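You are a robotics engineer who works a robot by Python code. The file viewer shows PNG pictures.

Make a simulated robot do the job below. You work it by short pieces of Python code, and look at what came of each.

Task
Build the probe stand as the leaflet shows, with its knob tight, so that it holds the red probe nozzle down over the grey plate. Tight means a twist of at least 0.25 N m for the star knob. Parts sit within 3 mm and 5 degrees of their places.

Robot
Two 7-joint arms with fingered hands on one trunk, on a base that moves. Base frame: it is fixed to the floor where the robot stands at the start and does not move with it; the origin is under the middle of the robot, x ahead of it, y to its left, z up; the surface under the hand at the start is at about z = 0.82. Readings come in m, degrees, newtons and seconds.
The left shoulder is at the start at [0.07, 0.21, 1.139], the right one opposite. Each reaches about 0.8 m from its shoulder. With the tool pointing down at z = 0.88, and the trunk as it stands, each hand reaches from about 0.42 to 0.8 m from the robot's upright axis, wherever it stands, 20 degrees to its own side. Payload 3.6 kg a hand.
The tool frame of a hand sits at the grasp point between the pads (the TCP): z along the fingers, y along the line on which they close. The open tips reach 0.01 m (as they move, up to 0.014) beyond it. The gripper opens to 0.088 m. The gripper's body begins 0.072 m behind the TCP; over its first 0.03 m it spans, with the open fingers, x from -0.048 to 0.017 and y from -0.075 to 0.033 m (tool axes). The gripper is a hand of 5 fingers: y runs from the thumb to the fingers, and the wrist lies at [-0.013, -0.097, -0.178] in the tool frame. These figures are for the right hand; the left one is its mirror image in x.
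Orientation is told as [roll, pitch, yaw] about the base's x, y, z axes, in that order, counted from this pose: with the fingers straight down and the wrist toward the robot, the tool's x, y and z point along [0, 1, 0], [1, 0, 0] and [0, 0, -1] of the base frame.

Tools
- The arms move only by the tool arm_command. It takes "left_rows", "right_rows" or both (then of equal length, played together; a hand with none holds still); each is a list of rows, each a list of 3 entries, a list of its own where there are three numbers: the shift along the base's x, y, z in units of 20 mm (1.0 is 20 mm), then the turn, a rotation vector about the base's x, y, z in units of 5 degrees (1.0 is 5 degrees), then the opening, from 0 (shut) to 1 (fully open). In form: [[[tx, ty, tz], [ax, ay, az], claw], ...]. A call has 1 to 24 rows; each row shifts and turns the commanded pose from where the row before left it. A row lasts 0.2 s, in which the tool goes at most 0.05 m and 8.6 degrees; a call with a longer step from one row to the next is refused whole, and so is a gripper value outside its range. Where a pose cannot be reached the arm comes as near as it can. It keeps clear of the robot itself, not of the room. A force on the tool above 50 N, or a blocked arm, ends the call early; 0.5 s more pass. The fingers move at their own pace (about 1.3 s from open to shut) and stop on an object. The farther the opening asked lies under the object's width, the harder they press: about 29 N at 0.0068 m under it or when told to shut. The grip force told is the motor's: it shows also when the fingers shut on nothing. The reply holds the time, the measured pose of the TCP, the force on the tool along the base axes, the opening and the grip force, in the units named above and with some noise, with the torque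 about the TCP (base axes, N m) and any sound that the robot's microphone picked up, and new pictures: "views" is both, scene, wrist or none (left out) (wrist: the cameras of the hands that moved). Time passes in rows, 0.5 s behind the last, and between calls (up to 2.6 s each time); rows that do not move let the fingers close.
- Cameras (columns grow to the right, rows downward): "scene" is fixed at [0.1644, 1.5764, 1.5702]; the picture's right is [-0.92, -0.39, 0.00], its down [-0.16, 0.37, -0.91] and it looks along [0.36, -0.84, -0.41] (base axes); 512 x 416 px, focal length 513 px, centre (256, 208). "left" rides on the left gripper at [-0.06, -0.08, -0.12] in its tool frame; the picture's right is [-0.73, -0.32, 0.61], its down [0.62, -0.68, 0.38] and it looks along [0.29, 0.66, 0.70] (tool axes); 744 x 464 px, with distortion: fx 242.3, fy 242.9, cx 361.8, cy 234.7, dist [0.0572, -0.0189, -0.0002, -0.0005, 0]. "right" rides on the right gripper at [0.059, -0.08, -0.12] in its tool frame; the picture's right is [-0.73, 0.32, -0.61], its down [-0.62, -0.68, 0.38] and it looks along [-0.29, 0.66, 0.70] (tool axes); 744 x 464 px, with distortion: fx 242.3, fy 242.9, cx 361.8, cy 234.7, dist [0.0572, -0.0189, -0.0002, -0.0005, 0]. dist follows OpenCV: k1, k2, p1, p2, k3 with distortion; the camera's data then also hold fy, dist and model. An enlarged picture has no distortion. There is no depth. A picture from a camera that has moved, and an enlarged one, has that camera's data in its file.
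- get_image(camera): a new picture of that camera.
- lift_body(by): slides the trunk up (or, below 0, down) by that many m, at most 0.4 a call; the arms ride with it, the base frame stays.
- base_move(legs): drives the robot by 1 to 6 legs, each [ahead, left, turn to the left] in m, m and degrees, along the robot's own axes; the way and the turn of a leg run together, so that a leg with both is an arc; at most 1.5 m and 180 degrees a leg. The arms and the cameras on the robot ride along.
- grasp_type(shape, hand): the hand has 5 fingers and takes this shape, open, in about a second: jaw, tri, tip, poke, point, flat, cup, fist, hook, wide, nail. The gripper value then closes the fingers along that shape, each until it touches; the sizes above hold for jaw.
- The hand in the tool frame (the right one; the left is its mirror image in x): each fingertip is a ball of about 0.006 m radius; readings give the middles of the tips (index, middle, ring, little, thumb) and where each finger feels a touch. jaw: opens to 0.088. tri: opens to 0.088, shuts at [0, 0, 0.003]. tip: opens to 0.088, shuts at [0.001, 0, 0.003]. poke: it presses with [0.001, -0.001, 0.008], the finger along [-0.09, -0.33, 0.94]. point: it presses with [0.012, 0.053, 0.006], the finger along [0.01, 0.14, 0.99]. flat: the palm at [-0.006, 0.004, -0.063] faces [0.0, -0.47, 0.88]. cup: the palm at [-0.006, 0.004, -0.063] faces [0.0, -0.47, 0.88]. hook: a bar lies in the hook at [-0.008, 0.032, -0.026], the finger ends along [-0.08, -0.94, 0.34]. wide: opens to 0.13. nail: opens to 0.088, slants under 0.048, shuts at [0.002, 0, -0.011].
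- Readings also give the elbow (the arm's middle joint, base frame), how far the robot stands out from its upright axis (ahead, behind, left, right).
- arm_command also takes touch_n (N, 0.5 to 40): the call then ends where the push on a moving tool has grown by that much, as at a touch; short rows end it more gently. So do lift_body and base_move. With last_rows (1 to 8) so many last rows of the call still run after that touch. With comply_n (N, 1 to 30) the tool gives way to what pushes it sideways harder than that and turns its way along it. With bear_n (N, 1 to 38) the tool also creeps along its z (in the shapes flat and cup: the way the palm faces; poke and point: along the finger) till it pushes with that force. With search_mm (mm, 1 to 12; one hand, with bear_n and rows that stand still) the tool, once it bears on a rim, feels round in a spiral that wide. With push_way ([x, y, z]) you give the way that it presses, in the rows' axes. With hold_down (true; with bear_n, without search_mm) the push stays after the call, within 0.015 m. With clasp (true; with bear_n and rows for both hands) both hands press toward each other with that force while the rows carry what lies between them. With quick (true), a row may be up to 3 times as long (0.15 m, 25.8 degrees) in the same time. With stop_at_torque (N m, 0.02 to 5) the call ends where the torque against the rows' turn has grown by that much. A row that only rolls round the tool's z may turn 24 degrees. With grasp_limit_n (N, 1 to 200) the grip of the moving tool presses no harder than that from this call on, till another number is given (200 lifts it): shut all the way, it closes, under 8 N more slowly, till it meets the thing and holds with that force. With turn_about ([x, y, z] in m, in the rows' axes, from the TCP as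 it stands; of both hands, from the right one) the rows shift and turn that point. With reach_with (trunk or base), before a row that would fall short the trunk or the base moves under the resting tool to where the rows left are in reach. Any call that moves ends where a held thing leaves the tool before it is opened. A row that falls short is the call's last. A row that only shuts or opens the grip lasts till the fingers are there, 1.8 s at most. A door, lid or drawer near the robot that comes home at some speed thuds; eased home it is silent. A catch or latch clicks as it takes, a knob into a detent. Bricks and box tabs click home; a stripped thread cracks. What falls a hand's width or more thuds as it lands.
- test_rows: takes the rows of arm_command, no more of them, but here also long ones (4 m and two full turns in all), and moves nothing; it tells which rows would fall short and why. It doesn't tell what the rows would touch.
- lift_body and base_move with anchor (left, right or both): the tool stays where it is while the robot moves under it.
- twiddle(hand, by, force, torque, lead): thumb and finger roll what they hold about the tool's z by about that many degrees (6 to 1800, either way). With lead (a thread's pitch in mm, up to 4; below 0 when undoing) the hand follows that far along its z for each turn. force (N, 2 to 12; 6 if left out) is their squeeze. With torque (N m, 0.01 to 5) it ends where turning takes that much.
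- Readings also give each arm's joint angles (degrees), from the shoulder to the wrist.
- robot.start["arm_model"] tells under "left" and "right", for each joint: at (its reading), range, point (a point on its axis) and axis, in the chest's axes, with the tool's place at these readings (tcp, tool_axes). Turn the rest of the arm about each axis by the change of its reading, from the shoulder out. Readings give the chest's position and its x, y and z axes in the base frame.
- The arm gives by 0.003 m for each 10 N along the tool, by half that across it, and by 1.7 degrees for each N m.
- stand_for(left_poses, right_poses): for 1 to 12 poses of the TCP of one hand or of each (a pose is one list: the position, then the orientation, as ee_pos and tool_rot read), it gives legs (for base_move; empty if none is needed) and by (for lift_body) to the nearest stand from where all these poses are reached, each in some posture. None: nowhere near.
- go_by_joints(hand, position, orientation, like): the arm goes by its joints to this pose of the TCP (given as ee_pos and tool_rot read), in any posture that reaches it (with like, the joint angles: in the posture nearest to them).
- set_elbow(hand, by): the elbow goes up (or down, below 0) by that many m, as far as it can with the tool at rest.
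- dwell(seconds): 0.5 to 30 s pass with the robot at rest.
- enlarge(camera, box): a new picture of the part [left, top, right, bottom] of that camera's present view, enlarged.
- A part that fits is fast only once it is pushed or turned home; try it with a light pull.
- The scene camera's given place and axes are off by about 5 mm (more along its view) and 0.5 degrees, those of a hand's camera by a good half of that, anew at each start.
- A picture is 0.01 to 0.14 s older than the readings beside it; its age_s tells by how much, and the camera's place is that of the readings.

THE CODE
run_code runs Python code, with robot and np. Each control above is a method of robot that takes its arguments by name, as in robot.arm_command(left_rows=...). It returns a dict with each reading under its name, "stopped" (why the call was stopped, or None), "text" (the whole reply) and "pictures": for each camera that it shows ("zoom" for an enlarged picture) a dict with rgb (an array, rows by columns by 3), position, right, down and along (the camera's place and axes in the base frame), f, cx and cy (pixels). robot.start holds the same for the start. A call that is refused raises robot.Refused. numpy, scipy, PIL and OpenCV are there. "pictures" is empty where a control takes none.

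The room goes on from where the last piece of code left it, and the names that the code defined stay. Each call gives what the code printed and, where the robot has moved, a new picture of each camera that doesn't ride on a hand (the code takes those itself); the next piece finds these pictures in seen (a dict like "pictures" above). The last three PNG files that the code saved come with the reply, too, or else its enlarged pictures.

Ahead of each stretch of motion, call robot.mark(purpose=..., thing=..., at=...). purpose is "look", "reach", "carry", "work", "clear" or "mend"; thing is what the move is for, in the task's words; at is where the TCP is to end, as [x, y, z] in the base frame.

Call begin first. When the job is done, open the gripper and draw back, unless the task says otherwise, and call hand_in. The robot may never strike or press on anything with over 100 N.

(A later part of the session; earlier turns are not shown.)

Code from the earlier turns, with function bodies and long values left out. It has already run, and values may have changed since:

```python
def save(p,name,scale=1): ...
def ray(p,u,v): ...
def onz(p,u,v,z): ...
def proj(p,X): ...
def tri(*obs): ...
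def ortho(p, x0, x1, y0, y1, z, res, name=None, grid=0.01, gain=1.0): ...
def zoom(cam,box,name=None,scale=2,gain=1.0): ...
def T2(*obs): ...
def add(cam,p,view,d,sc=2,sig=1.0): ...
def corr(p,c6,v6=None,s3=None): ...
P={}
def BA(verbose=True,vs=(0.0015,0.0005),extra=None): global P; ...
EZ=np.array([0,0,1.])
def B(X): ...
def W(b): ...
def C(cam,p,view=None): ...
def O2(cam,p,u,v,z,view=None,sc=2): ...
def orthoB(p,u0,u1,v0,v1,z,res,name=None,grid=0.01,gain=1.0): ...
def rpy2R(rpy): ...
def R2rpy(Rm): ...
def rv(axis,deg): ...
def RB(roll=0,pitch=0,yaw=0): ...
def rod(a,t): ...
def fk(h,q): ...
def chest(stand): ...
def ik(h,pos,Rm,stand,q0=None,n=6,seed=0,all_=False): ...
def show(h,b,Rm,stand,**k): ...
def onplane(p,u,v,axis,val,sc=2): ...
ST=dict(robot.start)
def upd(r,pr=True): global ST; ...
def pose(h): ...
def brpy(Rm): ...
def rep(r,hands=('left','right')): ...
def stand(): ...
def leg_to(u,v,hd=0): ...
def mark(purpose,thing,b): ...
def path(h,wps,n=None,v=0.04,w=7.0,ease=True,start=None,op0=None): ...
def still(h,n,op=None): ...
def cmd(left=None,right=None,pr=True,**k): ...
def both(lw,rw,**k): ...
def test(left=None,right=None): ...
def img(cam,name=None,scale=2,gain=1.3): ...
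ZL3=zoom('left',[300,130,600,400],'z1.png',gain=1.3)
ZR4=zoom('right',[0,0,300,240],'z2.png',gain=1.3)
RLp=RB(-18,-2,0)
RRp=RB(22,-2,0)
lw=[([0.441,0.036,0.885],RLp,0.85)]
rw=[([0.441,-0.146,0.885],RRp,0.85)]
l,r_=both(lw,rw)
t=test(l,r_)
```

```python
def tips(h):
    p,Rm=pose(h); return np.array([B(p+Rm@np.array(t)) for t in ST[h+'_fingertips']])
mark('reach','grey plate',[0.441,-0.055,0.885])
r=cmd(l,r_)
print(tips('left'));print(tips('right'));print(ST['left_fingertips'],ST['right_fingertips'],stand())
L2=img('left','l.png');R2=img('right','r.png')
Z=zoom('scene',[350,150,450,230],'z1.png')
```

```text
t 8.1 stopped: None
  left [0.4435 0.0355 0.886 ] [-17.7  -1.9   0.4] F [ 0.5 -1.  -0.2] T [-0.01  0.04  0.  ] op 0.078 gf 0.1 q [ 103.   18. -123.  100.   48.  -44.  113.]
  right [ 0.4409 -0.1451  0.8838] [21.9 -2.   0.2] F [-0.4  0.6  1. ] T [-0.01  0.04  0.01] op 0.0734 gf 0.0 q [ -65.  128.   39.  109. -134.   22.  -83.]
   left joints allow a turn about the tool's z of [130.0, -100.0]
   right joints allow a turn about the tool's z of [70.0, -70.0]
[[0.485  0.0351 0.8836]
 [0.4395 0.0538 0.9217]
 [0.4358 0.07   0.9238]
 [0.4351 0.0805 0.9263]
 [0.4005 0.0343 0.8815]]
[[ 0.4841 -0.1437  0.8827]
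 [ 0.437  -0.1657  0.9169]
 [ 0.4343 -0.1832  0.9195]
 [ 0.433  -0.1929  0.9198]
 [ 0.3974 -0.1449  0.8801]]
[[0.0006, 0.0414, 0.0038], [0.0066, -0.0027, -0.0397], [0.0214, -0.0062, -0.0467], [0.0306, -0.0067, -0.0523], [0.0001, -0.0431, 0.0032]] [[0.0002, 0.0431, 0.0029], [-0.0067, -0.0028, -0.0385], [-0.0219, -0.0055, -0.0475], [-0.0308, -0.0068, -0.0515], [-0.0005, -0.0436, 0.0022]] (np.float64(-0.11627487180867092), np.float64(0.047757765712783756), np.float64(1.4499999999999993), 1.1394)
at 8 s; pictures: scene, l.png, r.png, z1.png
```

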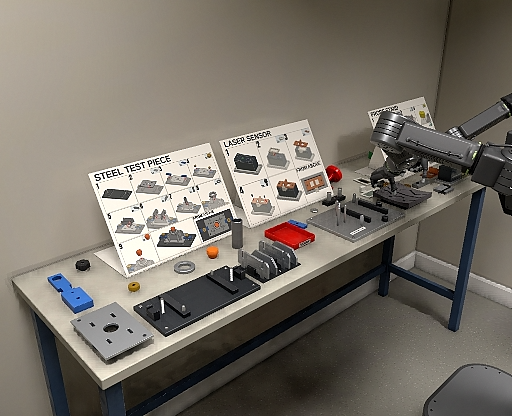

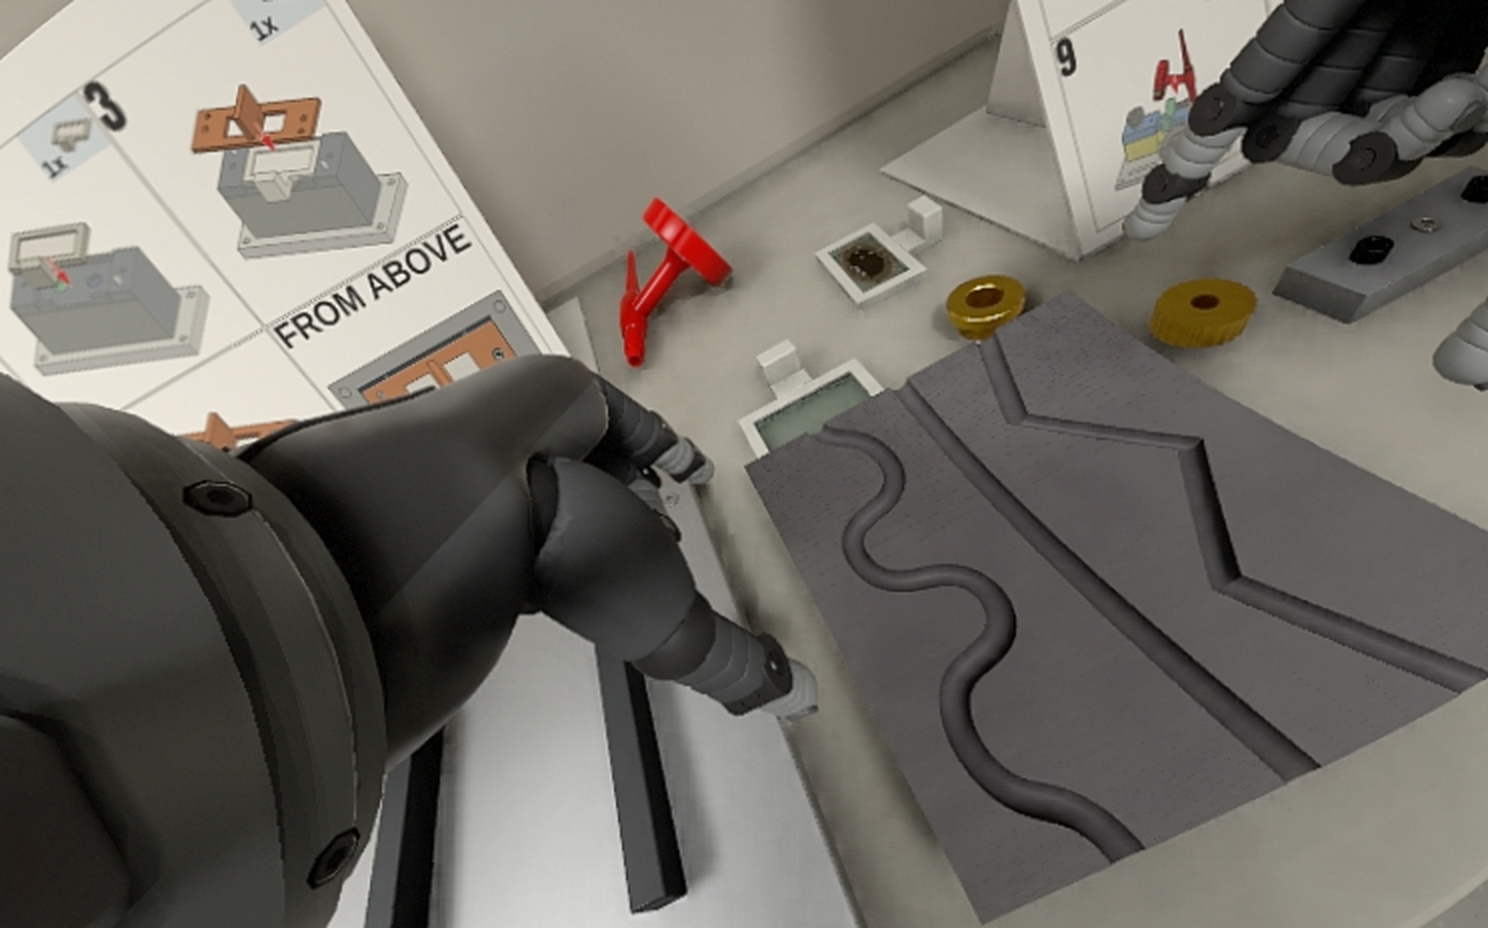

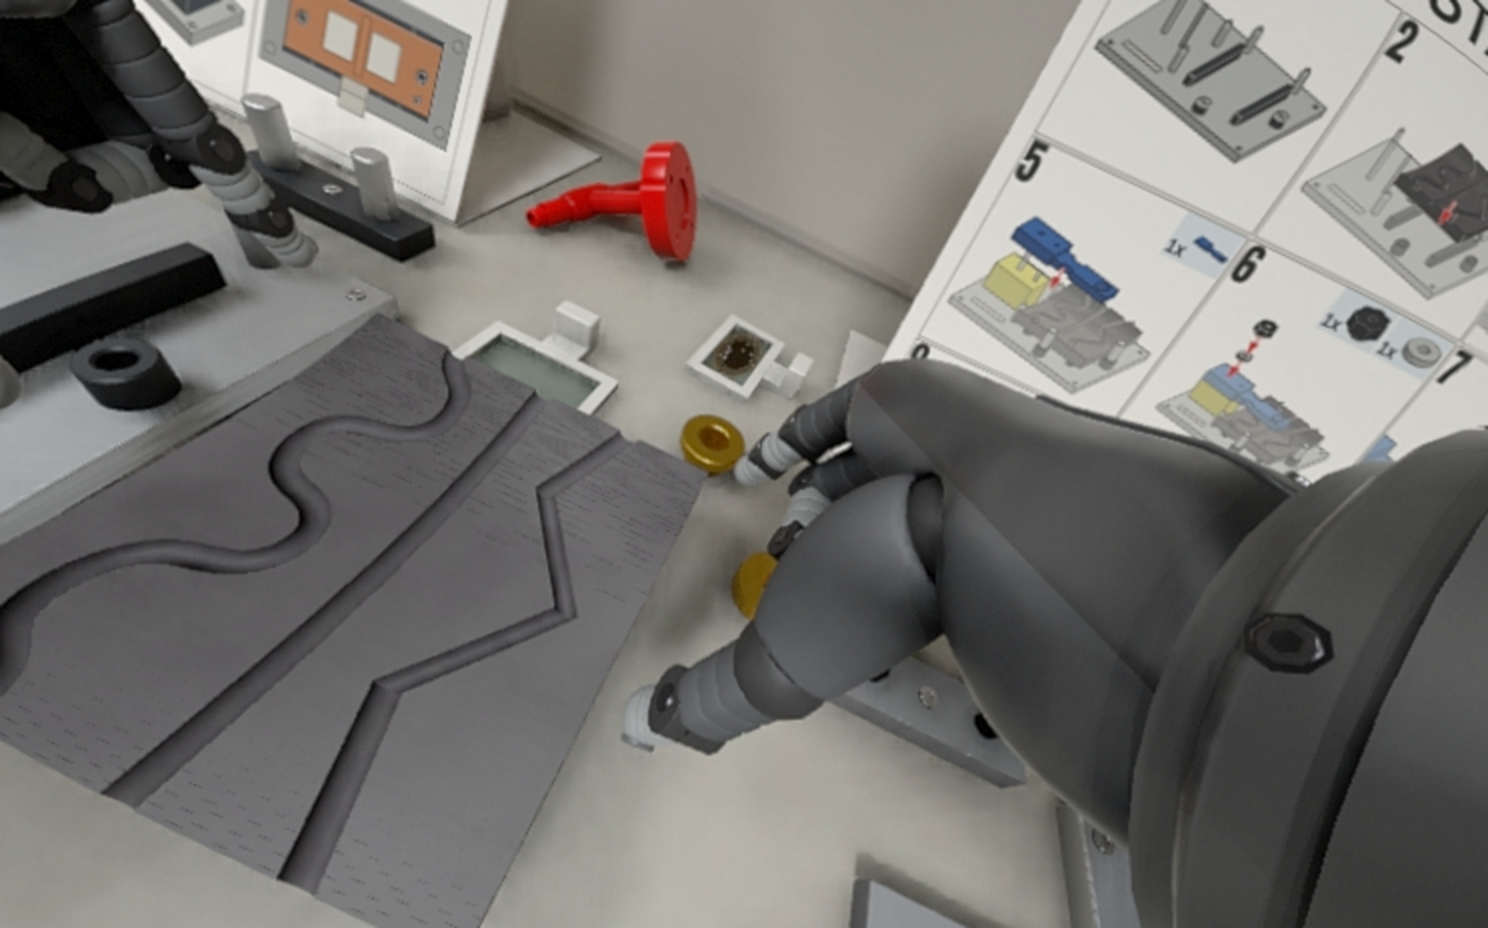

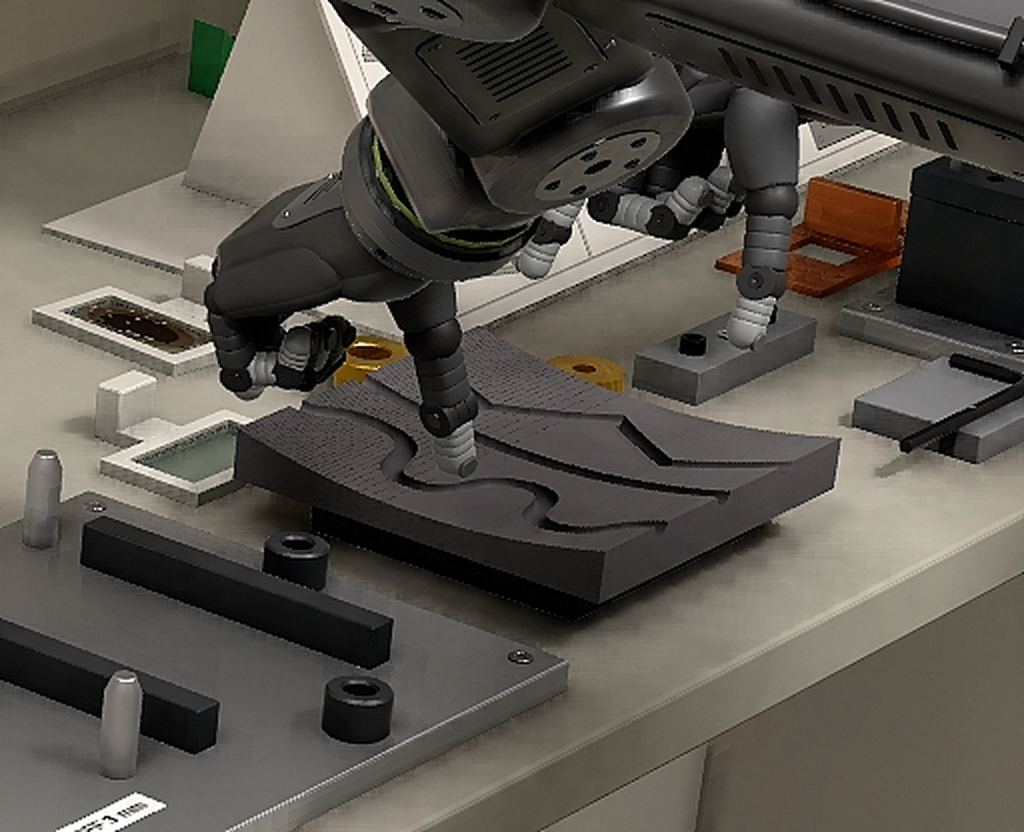

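```python
ZL4=zoom('left',[295,95,744,464],'z1.png',gain=1.3)
ZR5=zoom('right',[0,30,400,320],'z2.png',gain=1.3)
def predict(cam,p,names,view=None,sc=2):
    c=C(cam,p,view)
    for n in names:
        uv=proj(c,P[n])[0]*sc
        if 0<uv[0]<p['rgb'].shape[1]*sc and 0<uv[1]<p['rgb'].shape[0]*sc: print(n,np.round(uv),end='; ')
    print()
predict('left',ZL4,P);predict('right',ZR5,P)
print(ST['right_elbow'],B(ST['right_elbow']),B(ST['left_elbow']))
```

```text
screw_FR [480. 919.]; screw_BR [291. 370.]; bushR [328. 552.]; pinBR_top [167. 387.]; pinA_top [ 48. 339.]; railR_FL [250. 849.]; railR_BL [190. 458.]; plateBL [380. 331.]; plateFL [652. 862.]; holdscrew [142. 344.]; plateBR [763. 125.]; plateFR [1448.  494.]; bush [664. 129.]; nutR [917. 140.]; blockscrew [1179.   48.]; nozzle [248. 203.]; tail [243.  72.]; pinB_top [156. 278.]; 
screw_BR [682. 373.]; bushR [321. 474.]; pinBR_top [501. 213.]; pinBL_top [182.  57.]; washer [352. 101.]; pinA_top [544.  80.]; railR_BL [434. 296.]; railL_BL [112. 139.]; plateBL [718. 402.]; holdscrew [651. 213.]; plateBR [1232.  654.]; bush [1243.  597.]; nutR [1333.  828.]; nozzle [956. 254.]; tail [1173.  188.]; pinB_top [706. 160.]; 
[-0.0177, -0.4165, 1.2053] [ 0.1549 -0.387   1.2053] [0.2411 0.3386 1.1923]
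at 8 s; pictures: z1.png, z2.png
```

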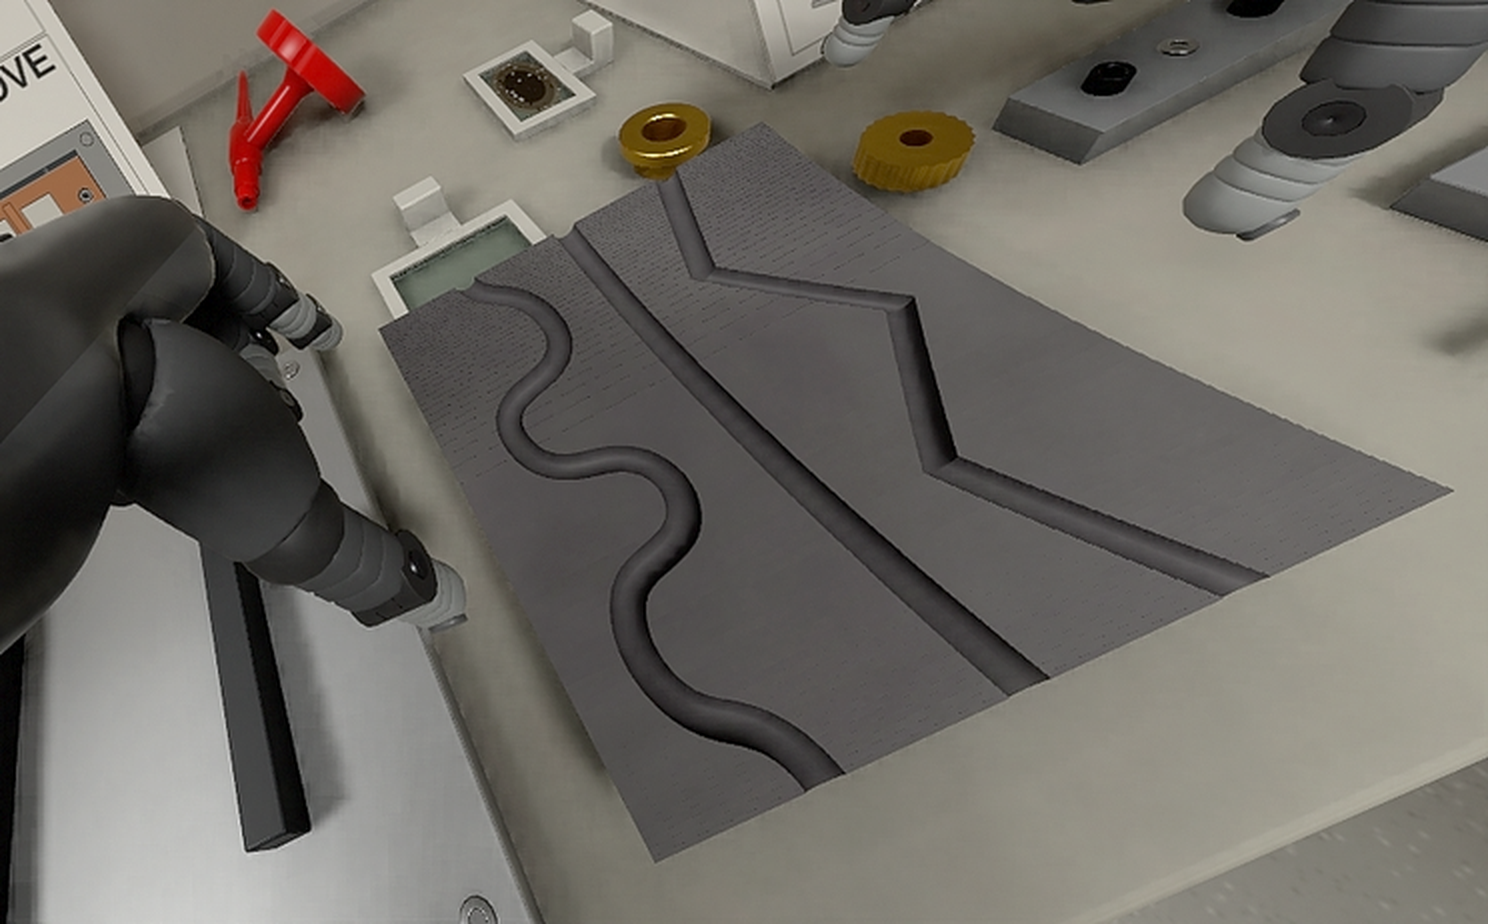

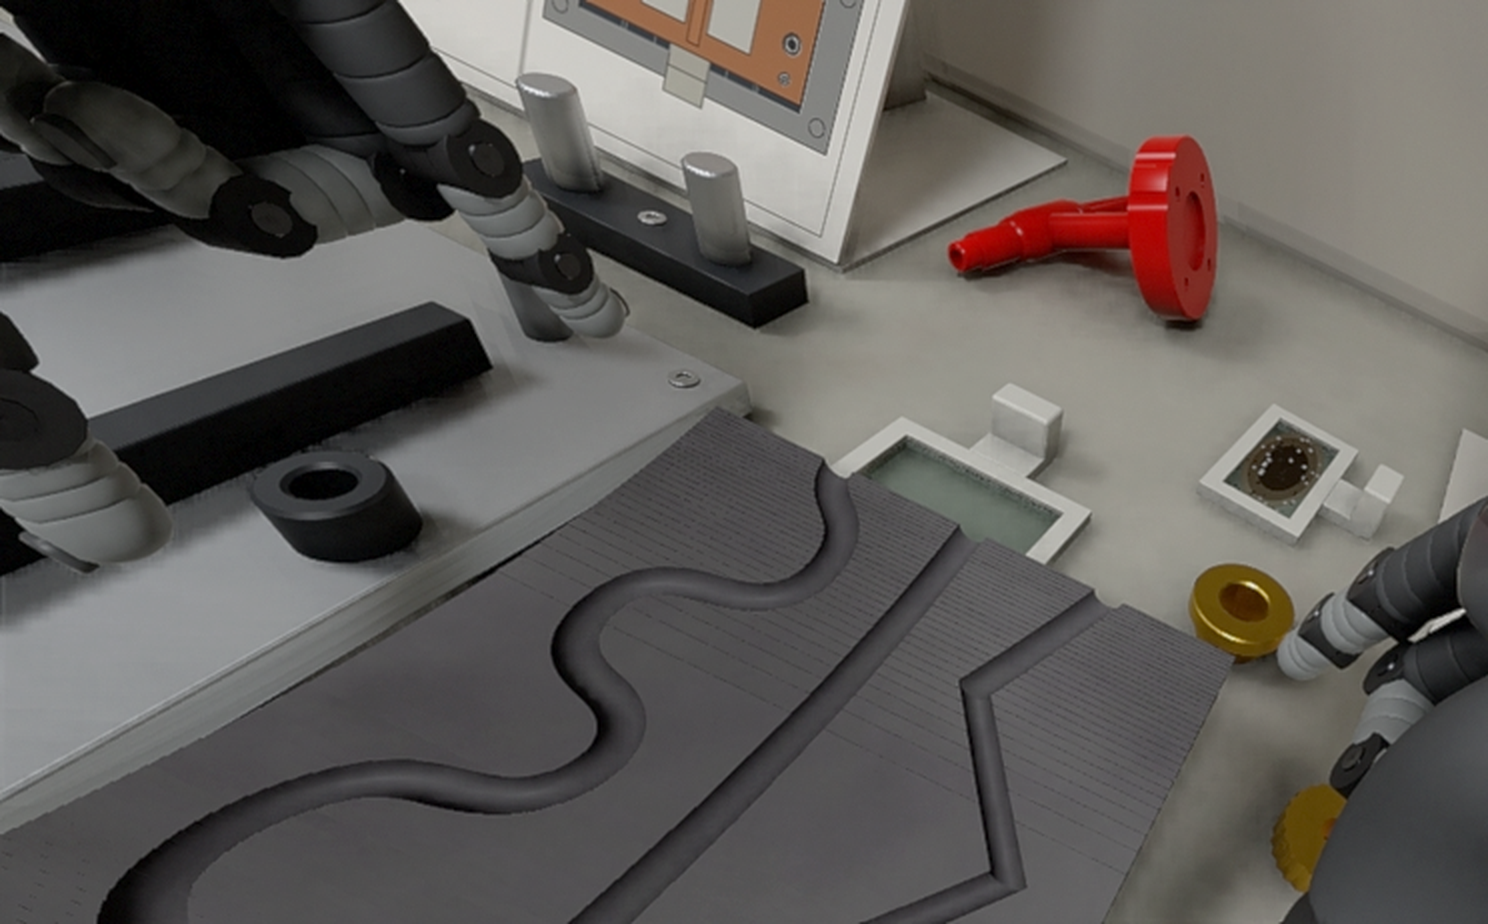

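```python
add('left',ZL4,'L2',{'screw_FR':(478,914),'screw_BR':(290,369),'railR_FL':(246,851),'plateBL':(379,329),'plateFL':(655,862),'plateBR':(763,122),'plateFR':(1453,491),'bush':(664,127),'nutR':(915,137),'blockscrew':(1178,46),'nozzle':(247,203),'tail':(242,71)})
add('right',ZR5,'R2',{'screw_BR':(684,377),'bushR':(320,481),'pinA_top':(546,84),'pinB_top':(708,163),'railR_BL':(433,302),'plateBL':(717,407),'holdscrew':(652,216),'plateBR':(1234,657),'bush':(1243,601),'nozzle':(957,256)})
BA()
for n in ['plateBL','plateFL','plateBR','plateFR','bushR','bushF','railR_FL','pinBR_top','pinBL_top','pinLF_top','dowel_top','stud_top','pinA_top','pinB_top']: print(n,B(P[n]))
print(proj(C('left',ZL4,'L2'),[W(t) for t in np.r_[tips('right')[[0,4]],tips('left')[[0,4]]]])*2)
print(proj(C('right',ZR5,'R2'),[W(t) for t in np.r_[tips('left')[[0,4]],tips('right')[[0]]]])*2)
```

```text
rms px 0.5388076444525267
  big ('L0', 'plateFL', array([ 3.1806, -1.2318]))
  big ('R1', 'plateBR', array([1.5232, 2.0894]))
left [-0.116   0.3461  0.0633] [-0.7232  1.079  -4.3851]
right [-0.0648  0.0343  0.03  ] [-1.7655 -1.2998  3.6196]
scene [-0.0776 -0.2514 -0.0476] [1.2779 2.3212 0.898 ]
L0 [-0.0298 -0.0088  0.0375] [ 0.0311 -0.2398  0.3305]
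L1 [ 0.0295  0.0098 -0.0296] [ 0.1673  0.1367 -0.1774]
L2 [ 0.0003  0.0187 -0.0248] [-0.1435  0.0957 -0.1292]
R0 [-0.0316 -0.0207  0.0066] [-0.0355  0.1852 -0.1117]
R1 [ 0.0035  0.0405 -0.0146] [-0.1905 -0.2188  0.0196]
R2 [ 0.032  -0.0291 -0.0054] [0.1857 0.0336 0.1031]
plateBL [0.4976 0.0206 0.8604]
plateFL [0.3475 0.021  0.8604]
plateBR [ 0.4972 -0.1293  0.8606]
plateFR [ 0.3475 -0.1295  0.8605]
bushR [0.4374 0.0671 0.8488]
bushF [0.3541 0.1512 0.8488]
railR_FL [0.378  0.1084 0.8489]
pinBR_top [0.519  0.1033 0.8673]
pinBL_top [0.5192 0.1993 0.8672]
pinLF_top [0.3874 0.233  0.8673]
dowel_top [0.4376 0.2591 0.8949]
stud_top [0.437  0.2939 0.9127]
pinA_top [0.5877 0.1612 0.867 ]
pinB_top [0.5873 0.1013 0.867 ]
[[ 852.5362   54.36  ]
 [1235.4934  210.5928]
 [ 328.3384  335.6753]
 [ 443.1448  592.3531]]
[[ 596.4144  318.1508]
 [ 122.7438  530.8447]
 [1297.3251  665.5293]]
at 8 s; pictures: none, as the robot has not moved
```

```python
mark('reach','grey plate',[0.4405,-0.055,0.85])
l,r_=both([([0.4412,0.034,0.862],RLp,None),([0.4405,0.0305,0.8505],RLp,None)],[([0.4407,-0.144,0.861],RRp,None),([0.4405,-0.139,0.8498],RRp,None)],v=0.012)
r=cmd(l,r_); print(tips('left')[[0,4]],tips('right')[[0,4]])
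r=cmd(still('left',6),still('right',6),bear_n=7,clasp=True); print(r['text'])
print(tips('left')[[0,4]],tips('right')[[0,4]])
img('left','l.png');img('right','r.png')
Z=zoom('scene',[360,165,445,230],'z1.png',gain=1.4)
```

```text
t 9.6 stopped: None
  left [0.4375 0.0318 0.8494] [-17.9  -2.2  -0.2] F [-0.2  0.4 -1.1] T [ 0.03 -0.03  0.  ] op 0.0774 gf 0.1 q [  98.   17. -124.   98.   40.  -43.  117.]
  right [ 0.4402 -0.1368  0.8521] [22.  -1.9  0. ] F [ 0.2  0.4 -0.3] T [-0.03  0.02 -0.04] op 0.0734 gf 0.0 q [ -67.  134.   33.  107. -155.   19.  -58.]
   left joints allow a turn about the tool's z of [130.0, -110.0]
   right joints allow a turn about the tool's z of [50.0, 0.0]
[[0.4777 0.0306 0.8457]
 [0.3945 0.031  0.8447]] [[ 0.4834 -0.1355  0.8509]
 [ 0.3967 -0.1364  0.8484]]
t 11.5 stopped: None
  left [0.4395 0.0263 0.8502] [-17.9  -2.2   0.1] F [0.8 5.4 0.9] T [-0.01 -0.02  0.11] op 0.0748 gf 4.2 q [  98.   16. -124.   97.   41.  -44.  117.]
  right [ 0.4399 -0.1313  0.8522] [22.  -1.9  0. ] F [-1.  -6.5  0.5] T [-0.05  0.04  0.09] op 0.0764 gf 0.0 q [ -67.  135.   32.  107. -156.   19.  -56.]
   left_mean force [1.84, 2.5, 0.23]
   left_touch [[-0.0017, 0.032, 0.0071], None, None, None, [-0.0032, -0.0288, 0.0054]]
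   right_mean force [-1.48, -2.68, 0.65]
   right_touch [[0.0025, 0.043, 0.0048], None, None, None, [0.0028, -0.0453, 0.0041]]
   left joints allow a turn about the tool's z of [130.0, -110.0]
   right joints allow a turn about the tool's z of [50.0, 0.0]
clock: 11.5
left_ee_pos: [0.4115, -0.1565, 0.8502]
left_tool_rot: [-17.9, -2.2, -24.2]
left_force: [2.9, 4.6, 0.9]
left_mean force: [1.84, 2.5, 0.23]
left_torque: [-0.02, -0.01, 0.11]
left_opening: 0.0748
left_grasp_force: 4.2
left_shape: tip
left_fingertips: [[0.0018, 0.0311, 0.0049], [0.0072, -0.0029, -0.0469], [0.0208, -0.0063, -0.0517], [0.03, -0.0068, -0.0574], [0.0015, -0.0294, 0.0038]]
left_touch: [[-0.0017, 0.032, 0.0071], -, -, -, [-0.0032, -0.0288, 0.0054]]
left_joint angles: [97.6, 16.3, -123.7, 97.4, 40.8, -44.1, 117.4]
left_elbow: [0.3618, 0.1973, 1.1665]
right_ee_pos: [0.3472, -0.3004, 0.8522]
right_tool_rot: [22.0, -1.9, -24.2]
right_force: [-3.6, -5.5, 0.5]
right_mean force: [-1.48, -2.68, 0.65]
right_torque: [-0.03, 0.06, 0.09]
right_opening: 0.0764
right_grasp_force: 0.0
right_shape: tip
right_fingertips: [[-0.0014, 0.0417, 0.0031], [-0.0067, -0.0028, -0.0385], [-0.0219, -0.0055, -0.0475], [-0.0308, -0.0068, -0.0515], [-0.0019, -0.045, 0.0027]]
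right_touch: [[0.0025, 0.043, 0.0048], -, -, -, [0.0028, -0.0453, 0.0041]]
right_joint angles: [-67.1, 135.3, 32.3, 106.8, -156.1, 19.2, -56.0]
right_elbow: [0.0176, -0.4051, 1.2074]
left joints allow a turn about the tool's z of: [130.0, -110.0]
right joints allow a turn about the tool's z of: [50.0, 0.0]
trunk travel left (down, up): [-0.675, 0.265]
robot x, y, heading: [-0.0864, 0.0913, -22.8]
stands out: [0.604, 0.267, 0.342, 0.495]
chest position: [-0.0862, 0.0898, 1.1419]
chest axes: [[0.9202, -0.3915, -0.0031], [0.3915, 0.9202, 0.001], [0.0025, -0.0021, 1.0]]
[[0.4707 0.0266 0.8462]
 [0.4102 0.0266 0.845 ]] [[ 0.4817 -0.1314  0.8502]
 [ 0.3951 -0.1321  0.8475]]
at 11 s; pictures: scene, l.png, r.png, z1.png
```

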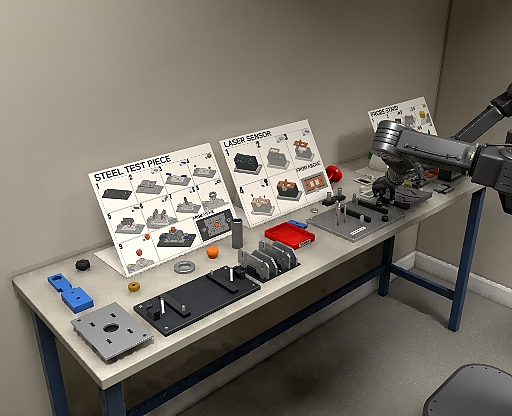

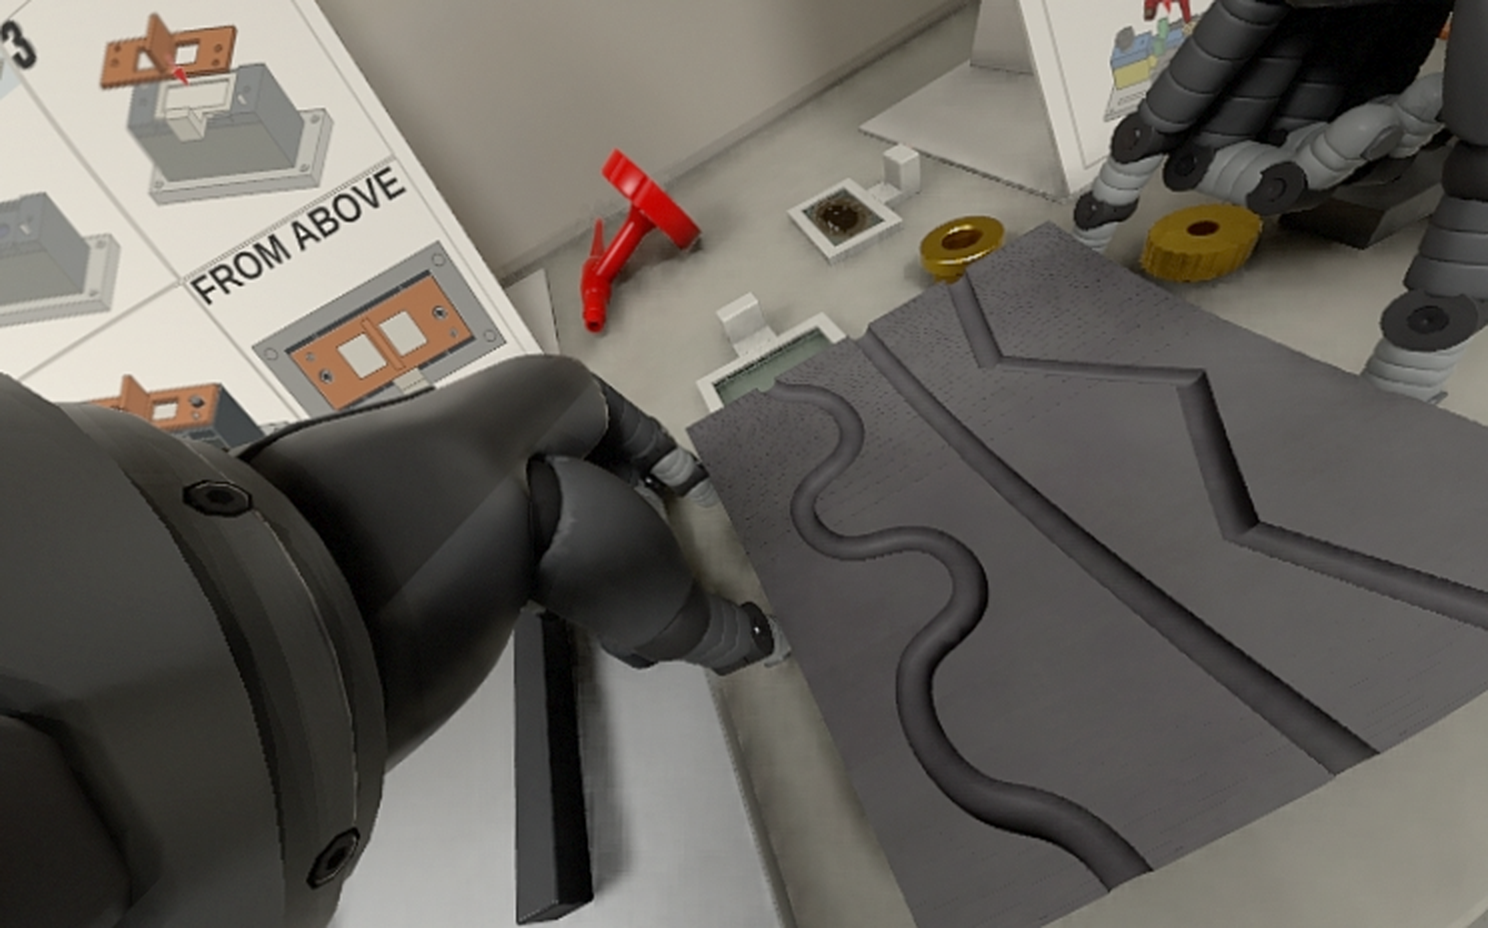

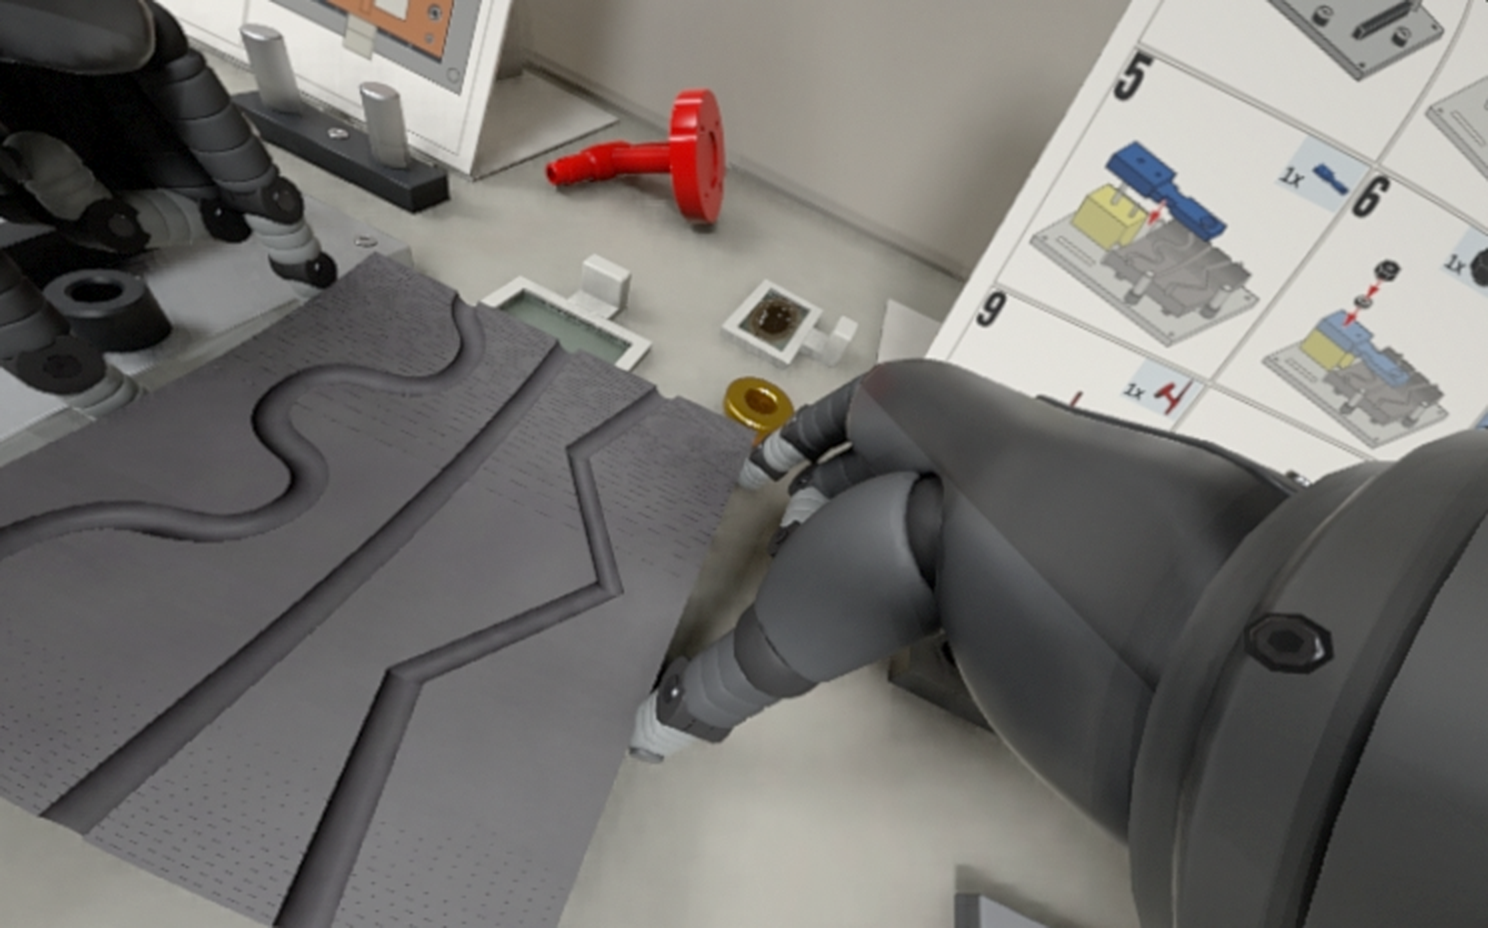

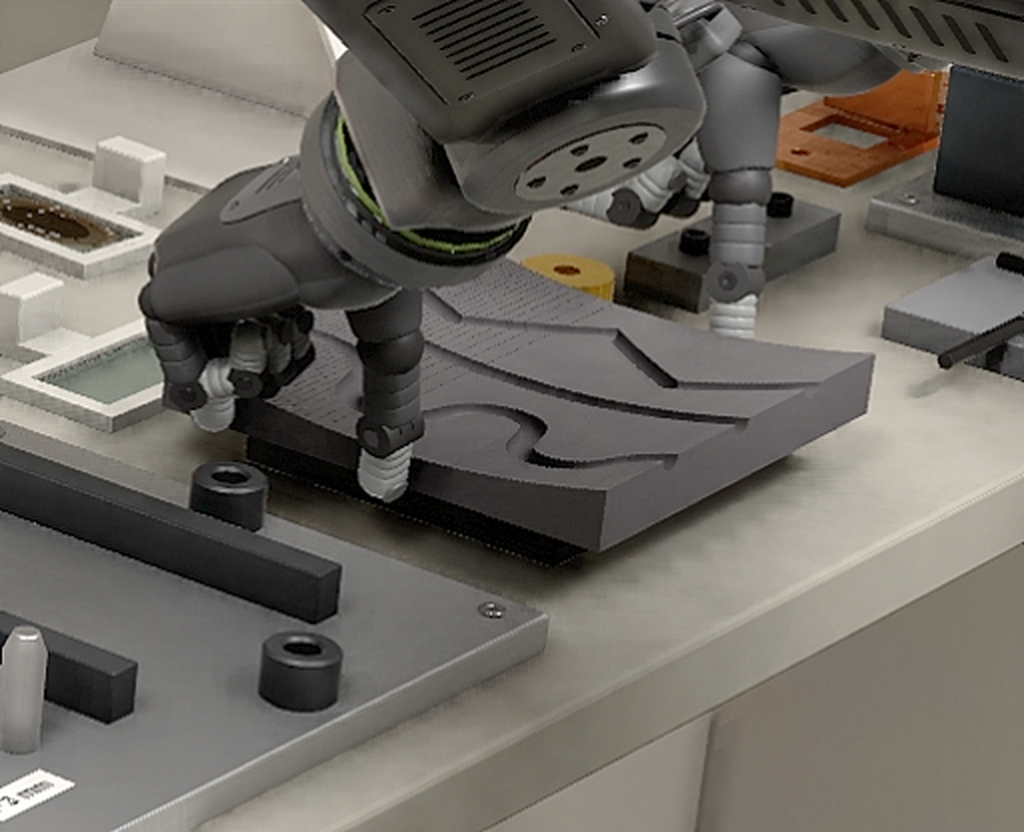

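```python
def shift_rows(h,ds,n=None,v=0.04,ease=True,op=None):
    p0,Rm=pose(h); b=B(p0); return path(h,[(b+np.array(d),None,op) for d in ds],n=n,v=v,ease=ease)
ds=[[0,0,0.02],[0.006,0.09,0.022],[0.011,0.187,0.02]]
l=shift_rows('left',ds,n=14); r_=shift_rows('right',ds,n=14); test(l,r_)
mark('carry','grey plate',[0.451,0.132,0.858])
r=cmd(shift_rows('left',[[0,0,0.021]],n=5)+still('left',2),shift_rows('right',[[0,0,0.021]],n=5)+still('right',2),bear_n=9,clasp=True)
print(tips('left')[[0,4]],tips('right')[[0,4]])
img('left','l.png');img('right','r.png')
Z=zoom('scene',[360,165,445,230],'z1.png',gain=1.4)
```

```text
test: right hand would fall short: row 7, 8, 9, 10, 11, 12, 13, 14 (row 7: joint 1, 2 at its end (1 is at the shoulder); short by 0.008 m and 0.0 degrees; the last pose is in reach with the trunk moved by -0.05 m; with reach_with the robot looks for a place from which the rows are in reach)
left fingertips at the last pose, as now bent (base frame): [[0.526, -0.005, 0.865], [0.502, 0.03, 0.912], [0.505, 0.045, 0.912], [0.509, 0.054, 0.914], [0.471, 0.021, 0.864]]
right fingertips at the last pose, as now bent (base frame): [[0.473, -0.151, 0.87], [0.422, -0.151, 0.905], [0.412, -0.164, 0.907], [0.407, -0.174, 0.908], [0.393, -0.116, 0.867]]
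t 13.6 stopped: stopped in row 7 (left hand): the held thing left the tool; the commanded pose is now the measured one
  left [0.4406 0.0261 0.8703] [-17.8  -1.9   0.4] F [-0.9  4.5 -0.2] T [-0.01  0.05  0.24] op 0.0758 gf 0.0 q [ 100.   17. -123.   98.   45.  -45.  116.]
  right [ 0.44   -0.1304  0.8734] [21.9 -1.9 -0.8] F [ 1.2 -5.1  0. ] T [ 0.01 -0.01 -0.26] op 0.0755 gf 0.0 q [ -62.  136.   30.  109. -152.   19.  -56.]
   left_mean force [2.23, 6.2, -1.43]
   left_touch [[-0.0019, 0.0467, 0.0023], None, None, None, None]
   right_mean force [-2.29, -5.46, -0.29]
   right_touch [[0.0032, 0.0513, 0.0045], None, None, None, None]
   left joints allow a turn about the tool's z of [130.0, -100.0]
   right joints allow a turn about the tool's z of [60.0, -10.0]
[[0.4879 0.0264 0.8697]
 [0.3968 0.025  0.8653]] [[ 0.4893 -0.1302  0.8741]
 [ 0.3957 -0.1289  0.8706]]
at 14 s; pictures: scene, l.png, r.png, z1.png
```

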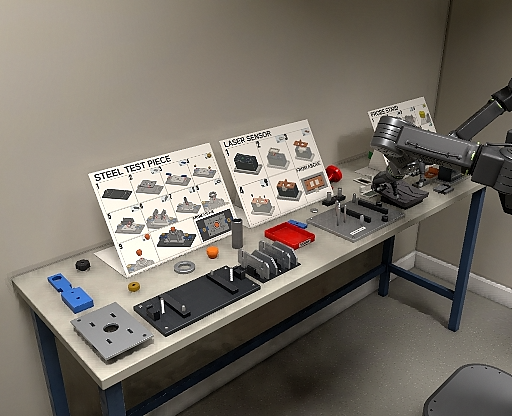

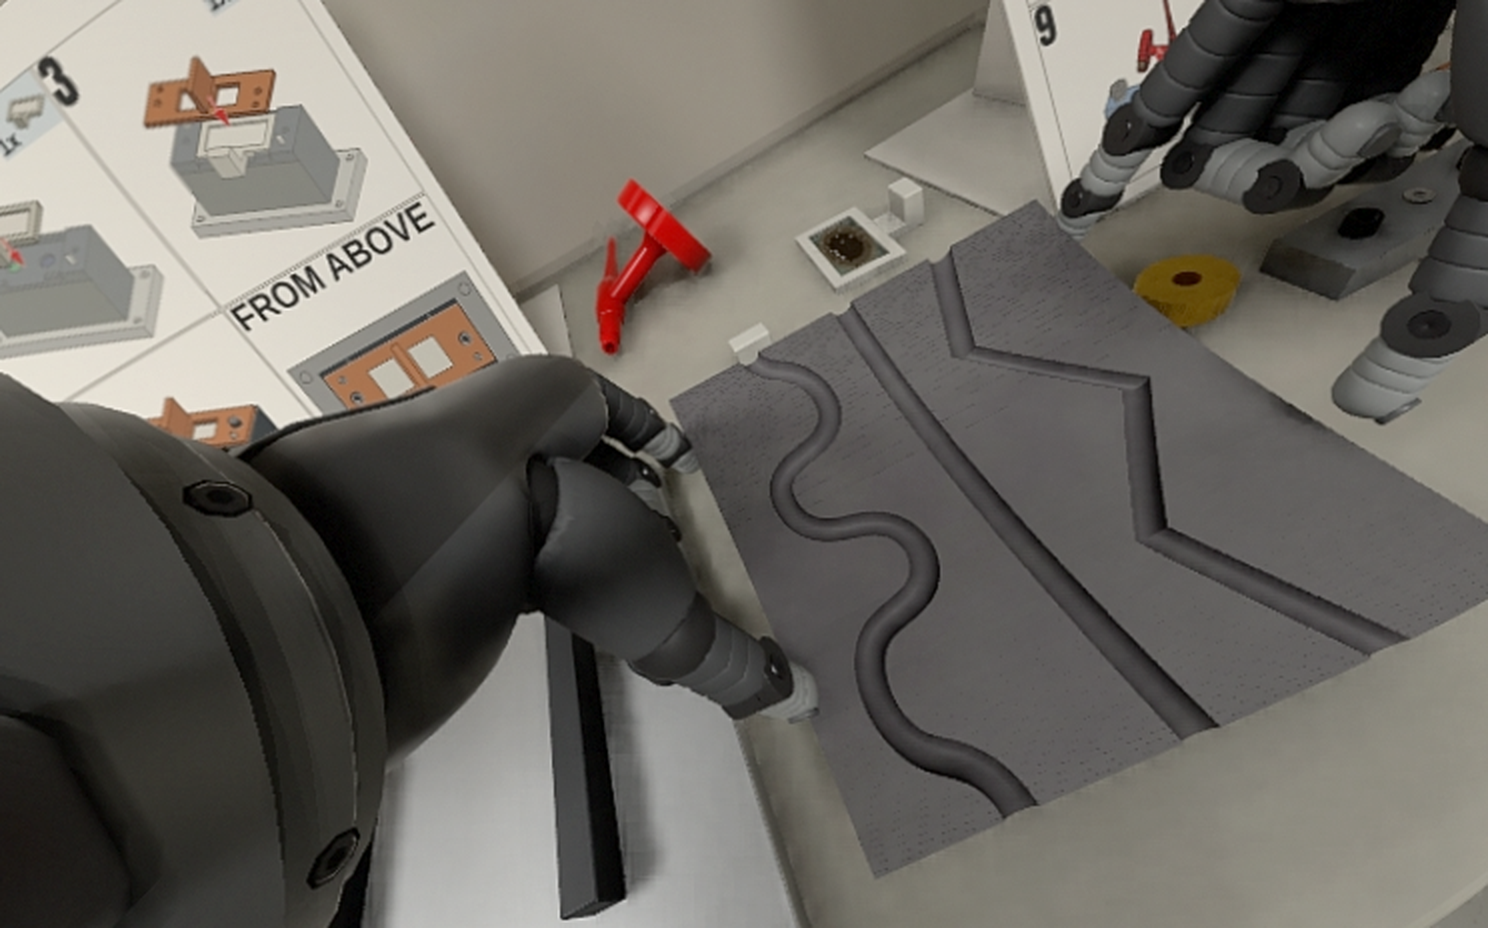

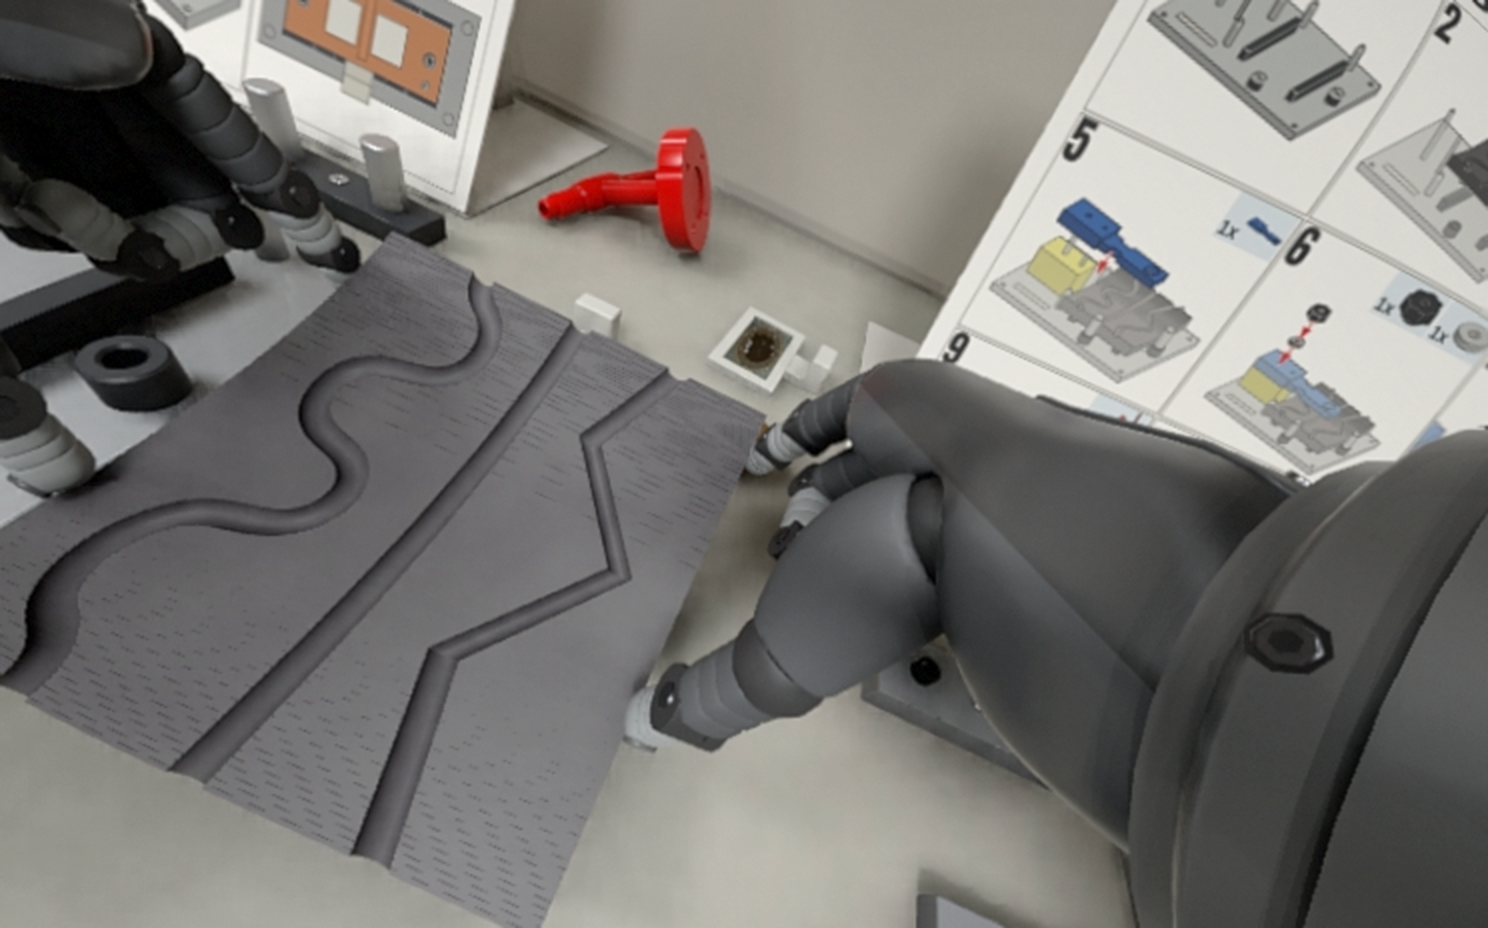

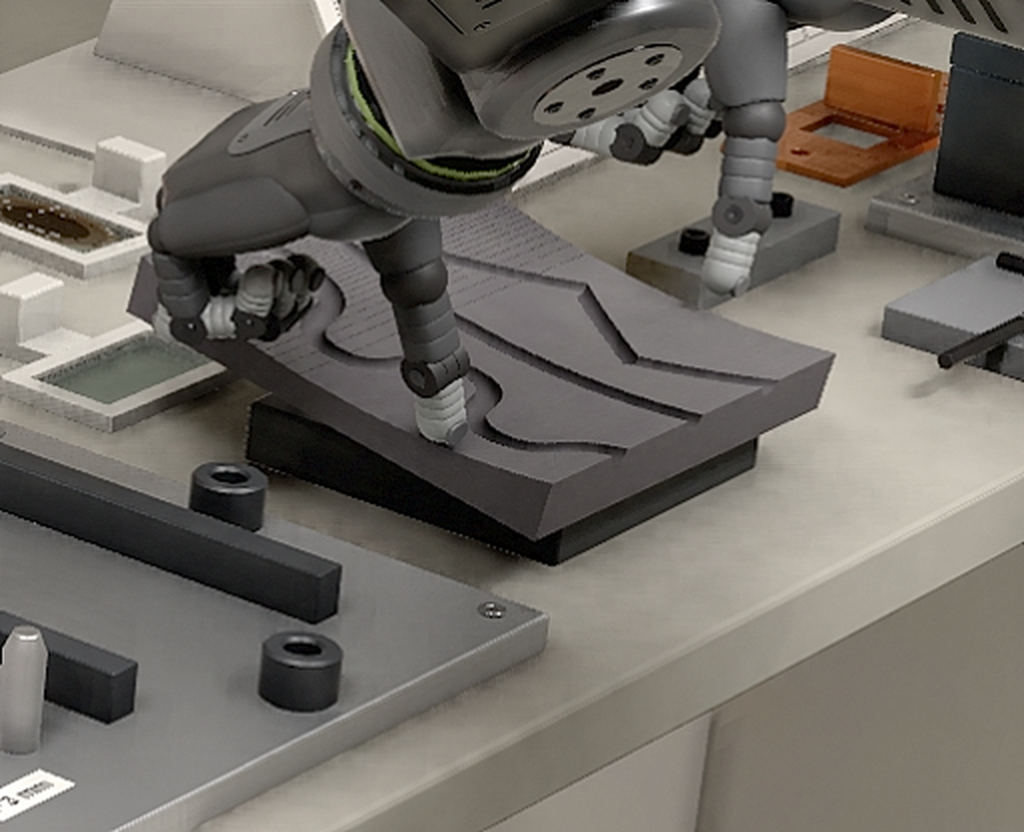

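```python
mark('mend','grey plate',[0.44,-0.052,0.849])
pl,Rl=pose('left');pr,Rr=pose('right')
l,r_=both([(B(pl)+[0,0.002,-0.008],rv(EZ,-3)@Rl,None),(B(pl)+[0,0.002,-0.0235],None,None)],[(B(pr)+[0,-0.002,-0.008],rv(EZ,3)@Rr,None),(B(pr)+[0,-0.002,-0.0245],None,None)],v=0.005)
r=cmd(l,r_)
print(tips('left')[[0,4]],tips('right')[[0,4]])
ZL5=zoom('left',[295,70,744,464],'z2.png',gain=1.3)
img('right','r.png')
ZS7=zoom('scene',[360,165,445,230],'z1.png',gain=1.4)
```

```text
t 16.6 stopped: None
  left [0.4391 0.0283 0.8479] [-18.   -2.   -3.1] F [1.1 3.  1.6] T [ 0.    0.12 -0.12] op 0.0777 gf 0.0 q [  97.   17. -123.   97.   41.  -41.  113.]
  right [ 0.4404 -0.132   0.8482] [21.8 -1.9  2.6] F [-0.3  0.3 -0.6] T [ 0.03 -0.01  0.02] op 0.0755 gf 0.0 q [ -66.  138.   29.  106. -163.   16.  -49.]
   left_touch [None, None, None, None, [-0.0017, -0.0505, 0.0075]]
   left joints allow a turn about the tool's z of [130.0, -110.0]
   right joints allow a turn about the tool's z of [40.0, 0.0]
[[0.4822 0.0246 0.8454]
 [0.3944 0.0311 0.8435]] [[ 0.4832 -0.1282  0.8462]
 [ 0.396  -0.1331  0.8454]]
at 17 s; pictures: scene, z2.png, r.png, z1.png
```

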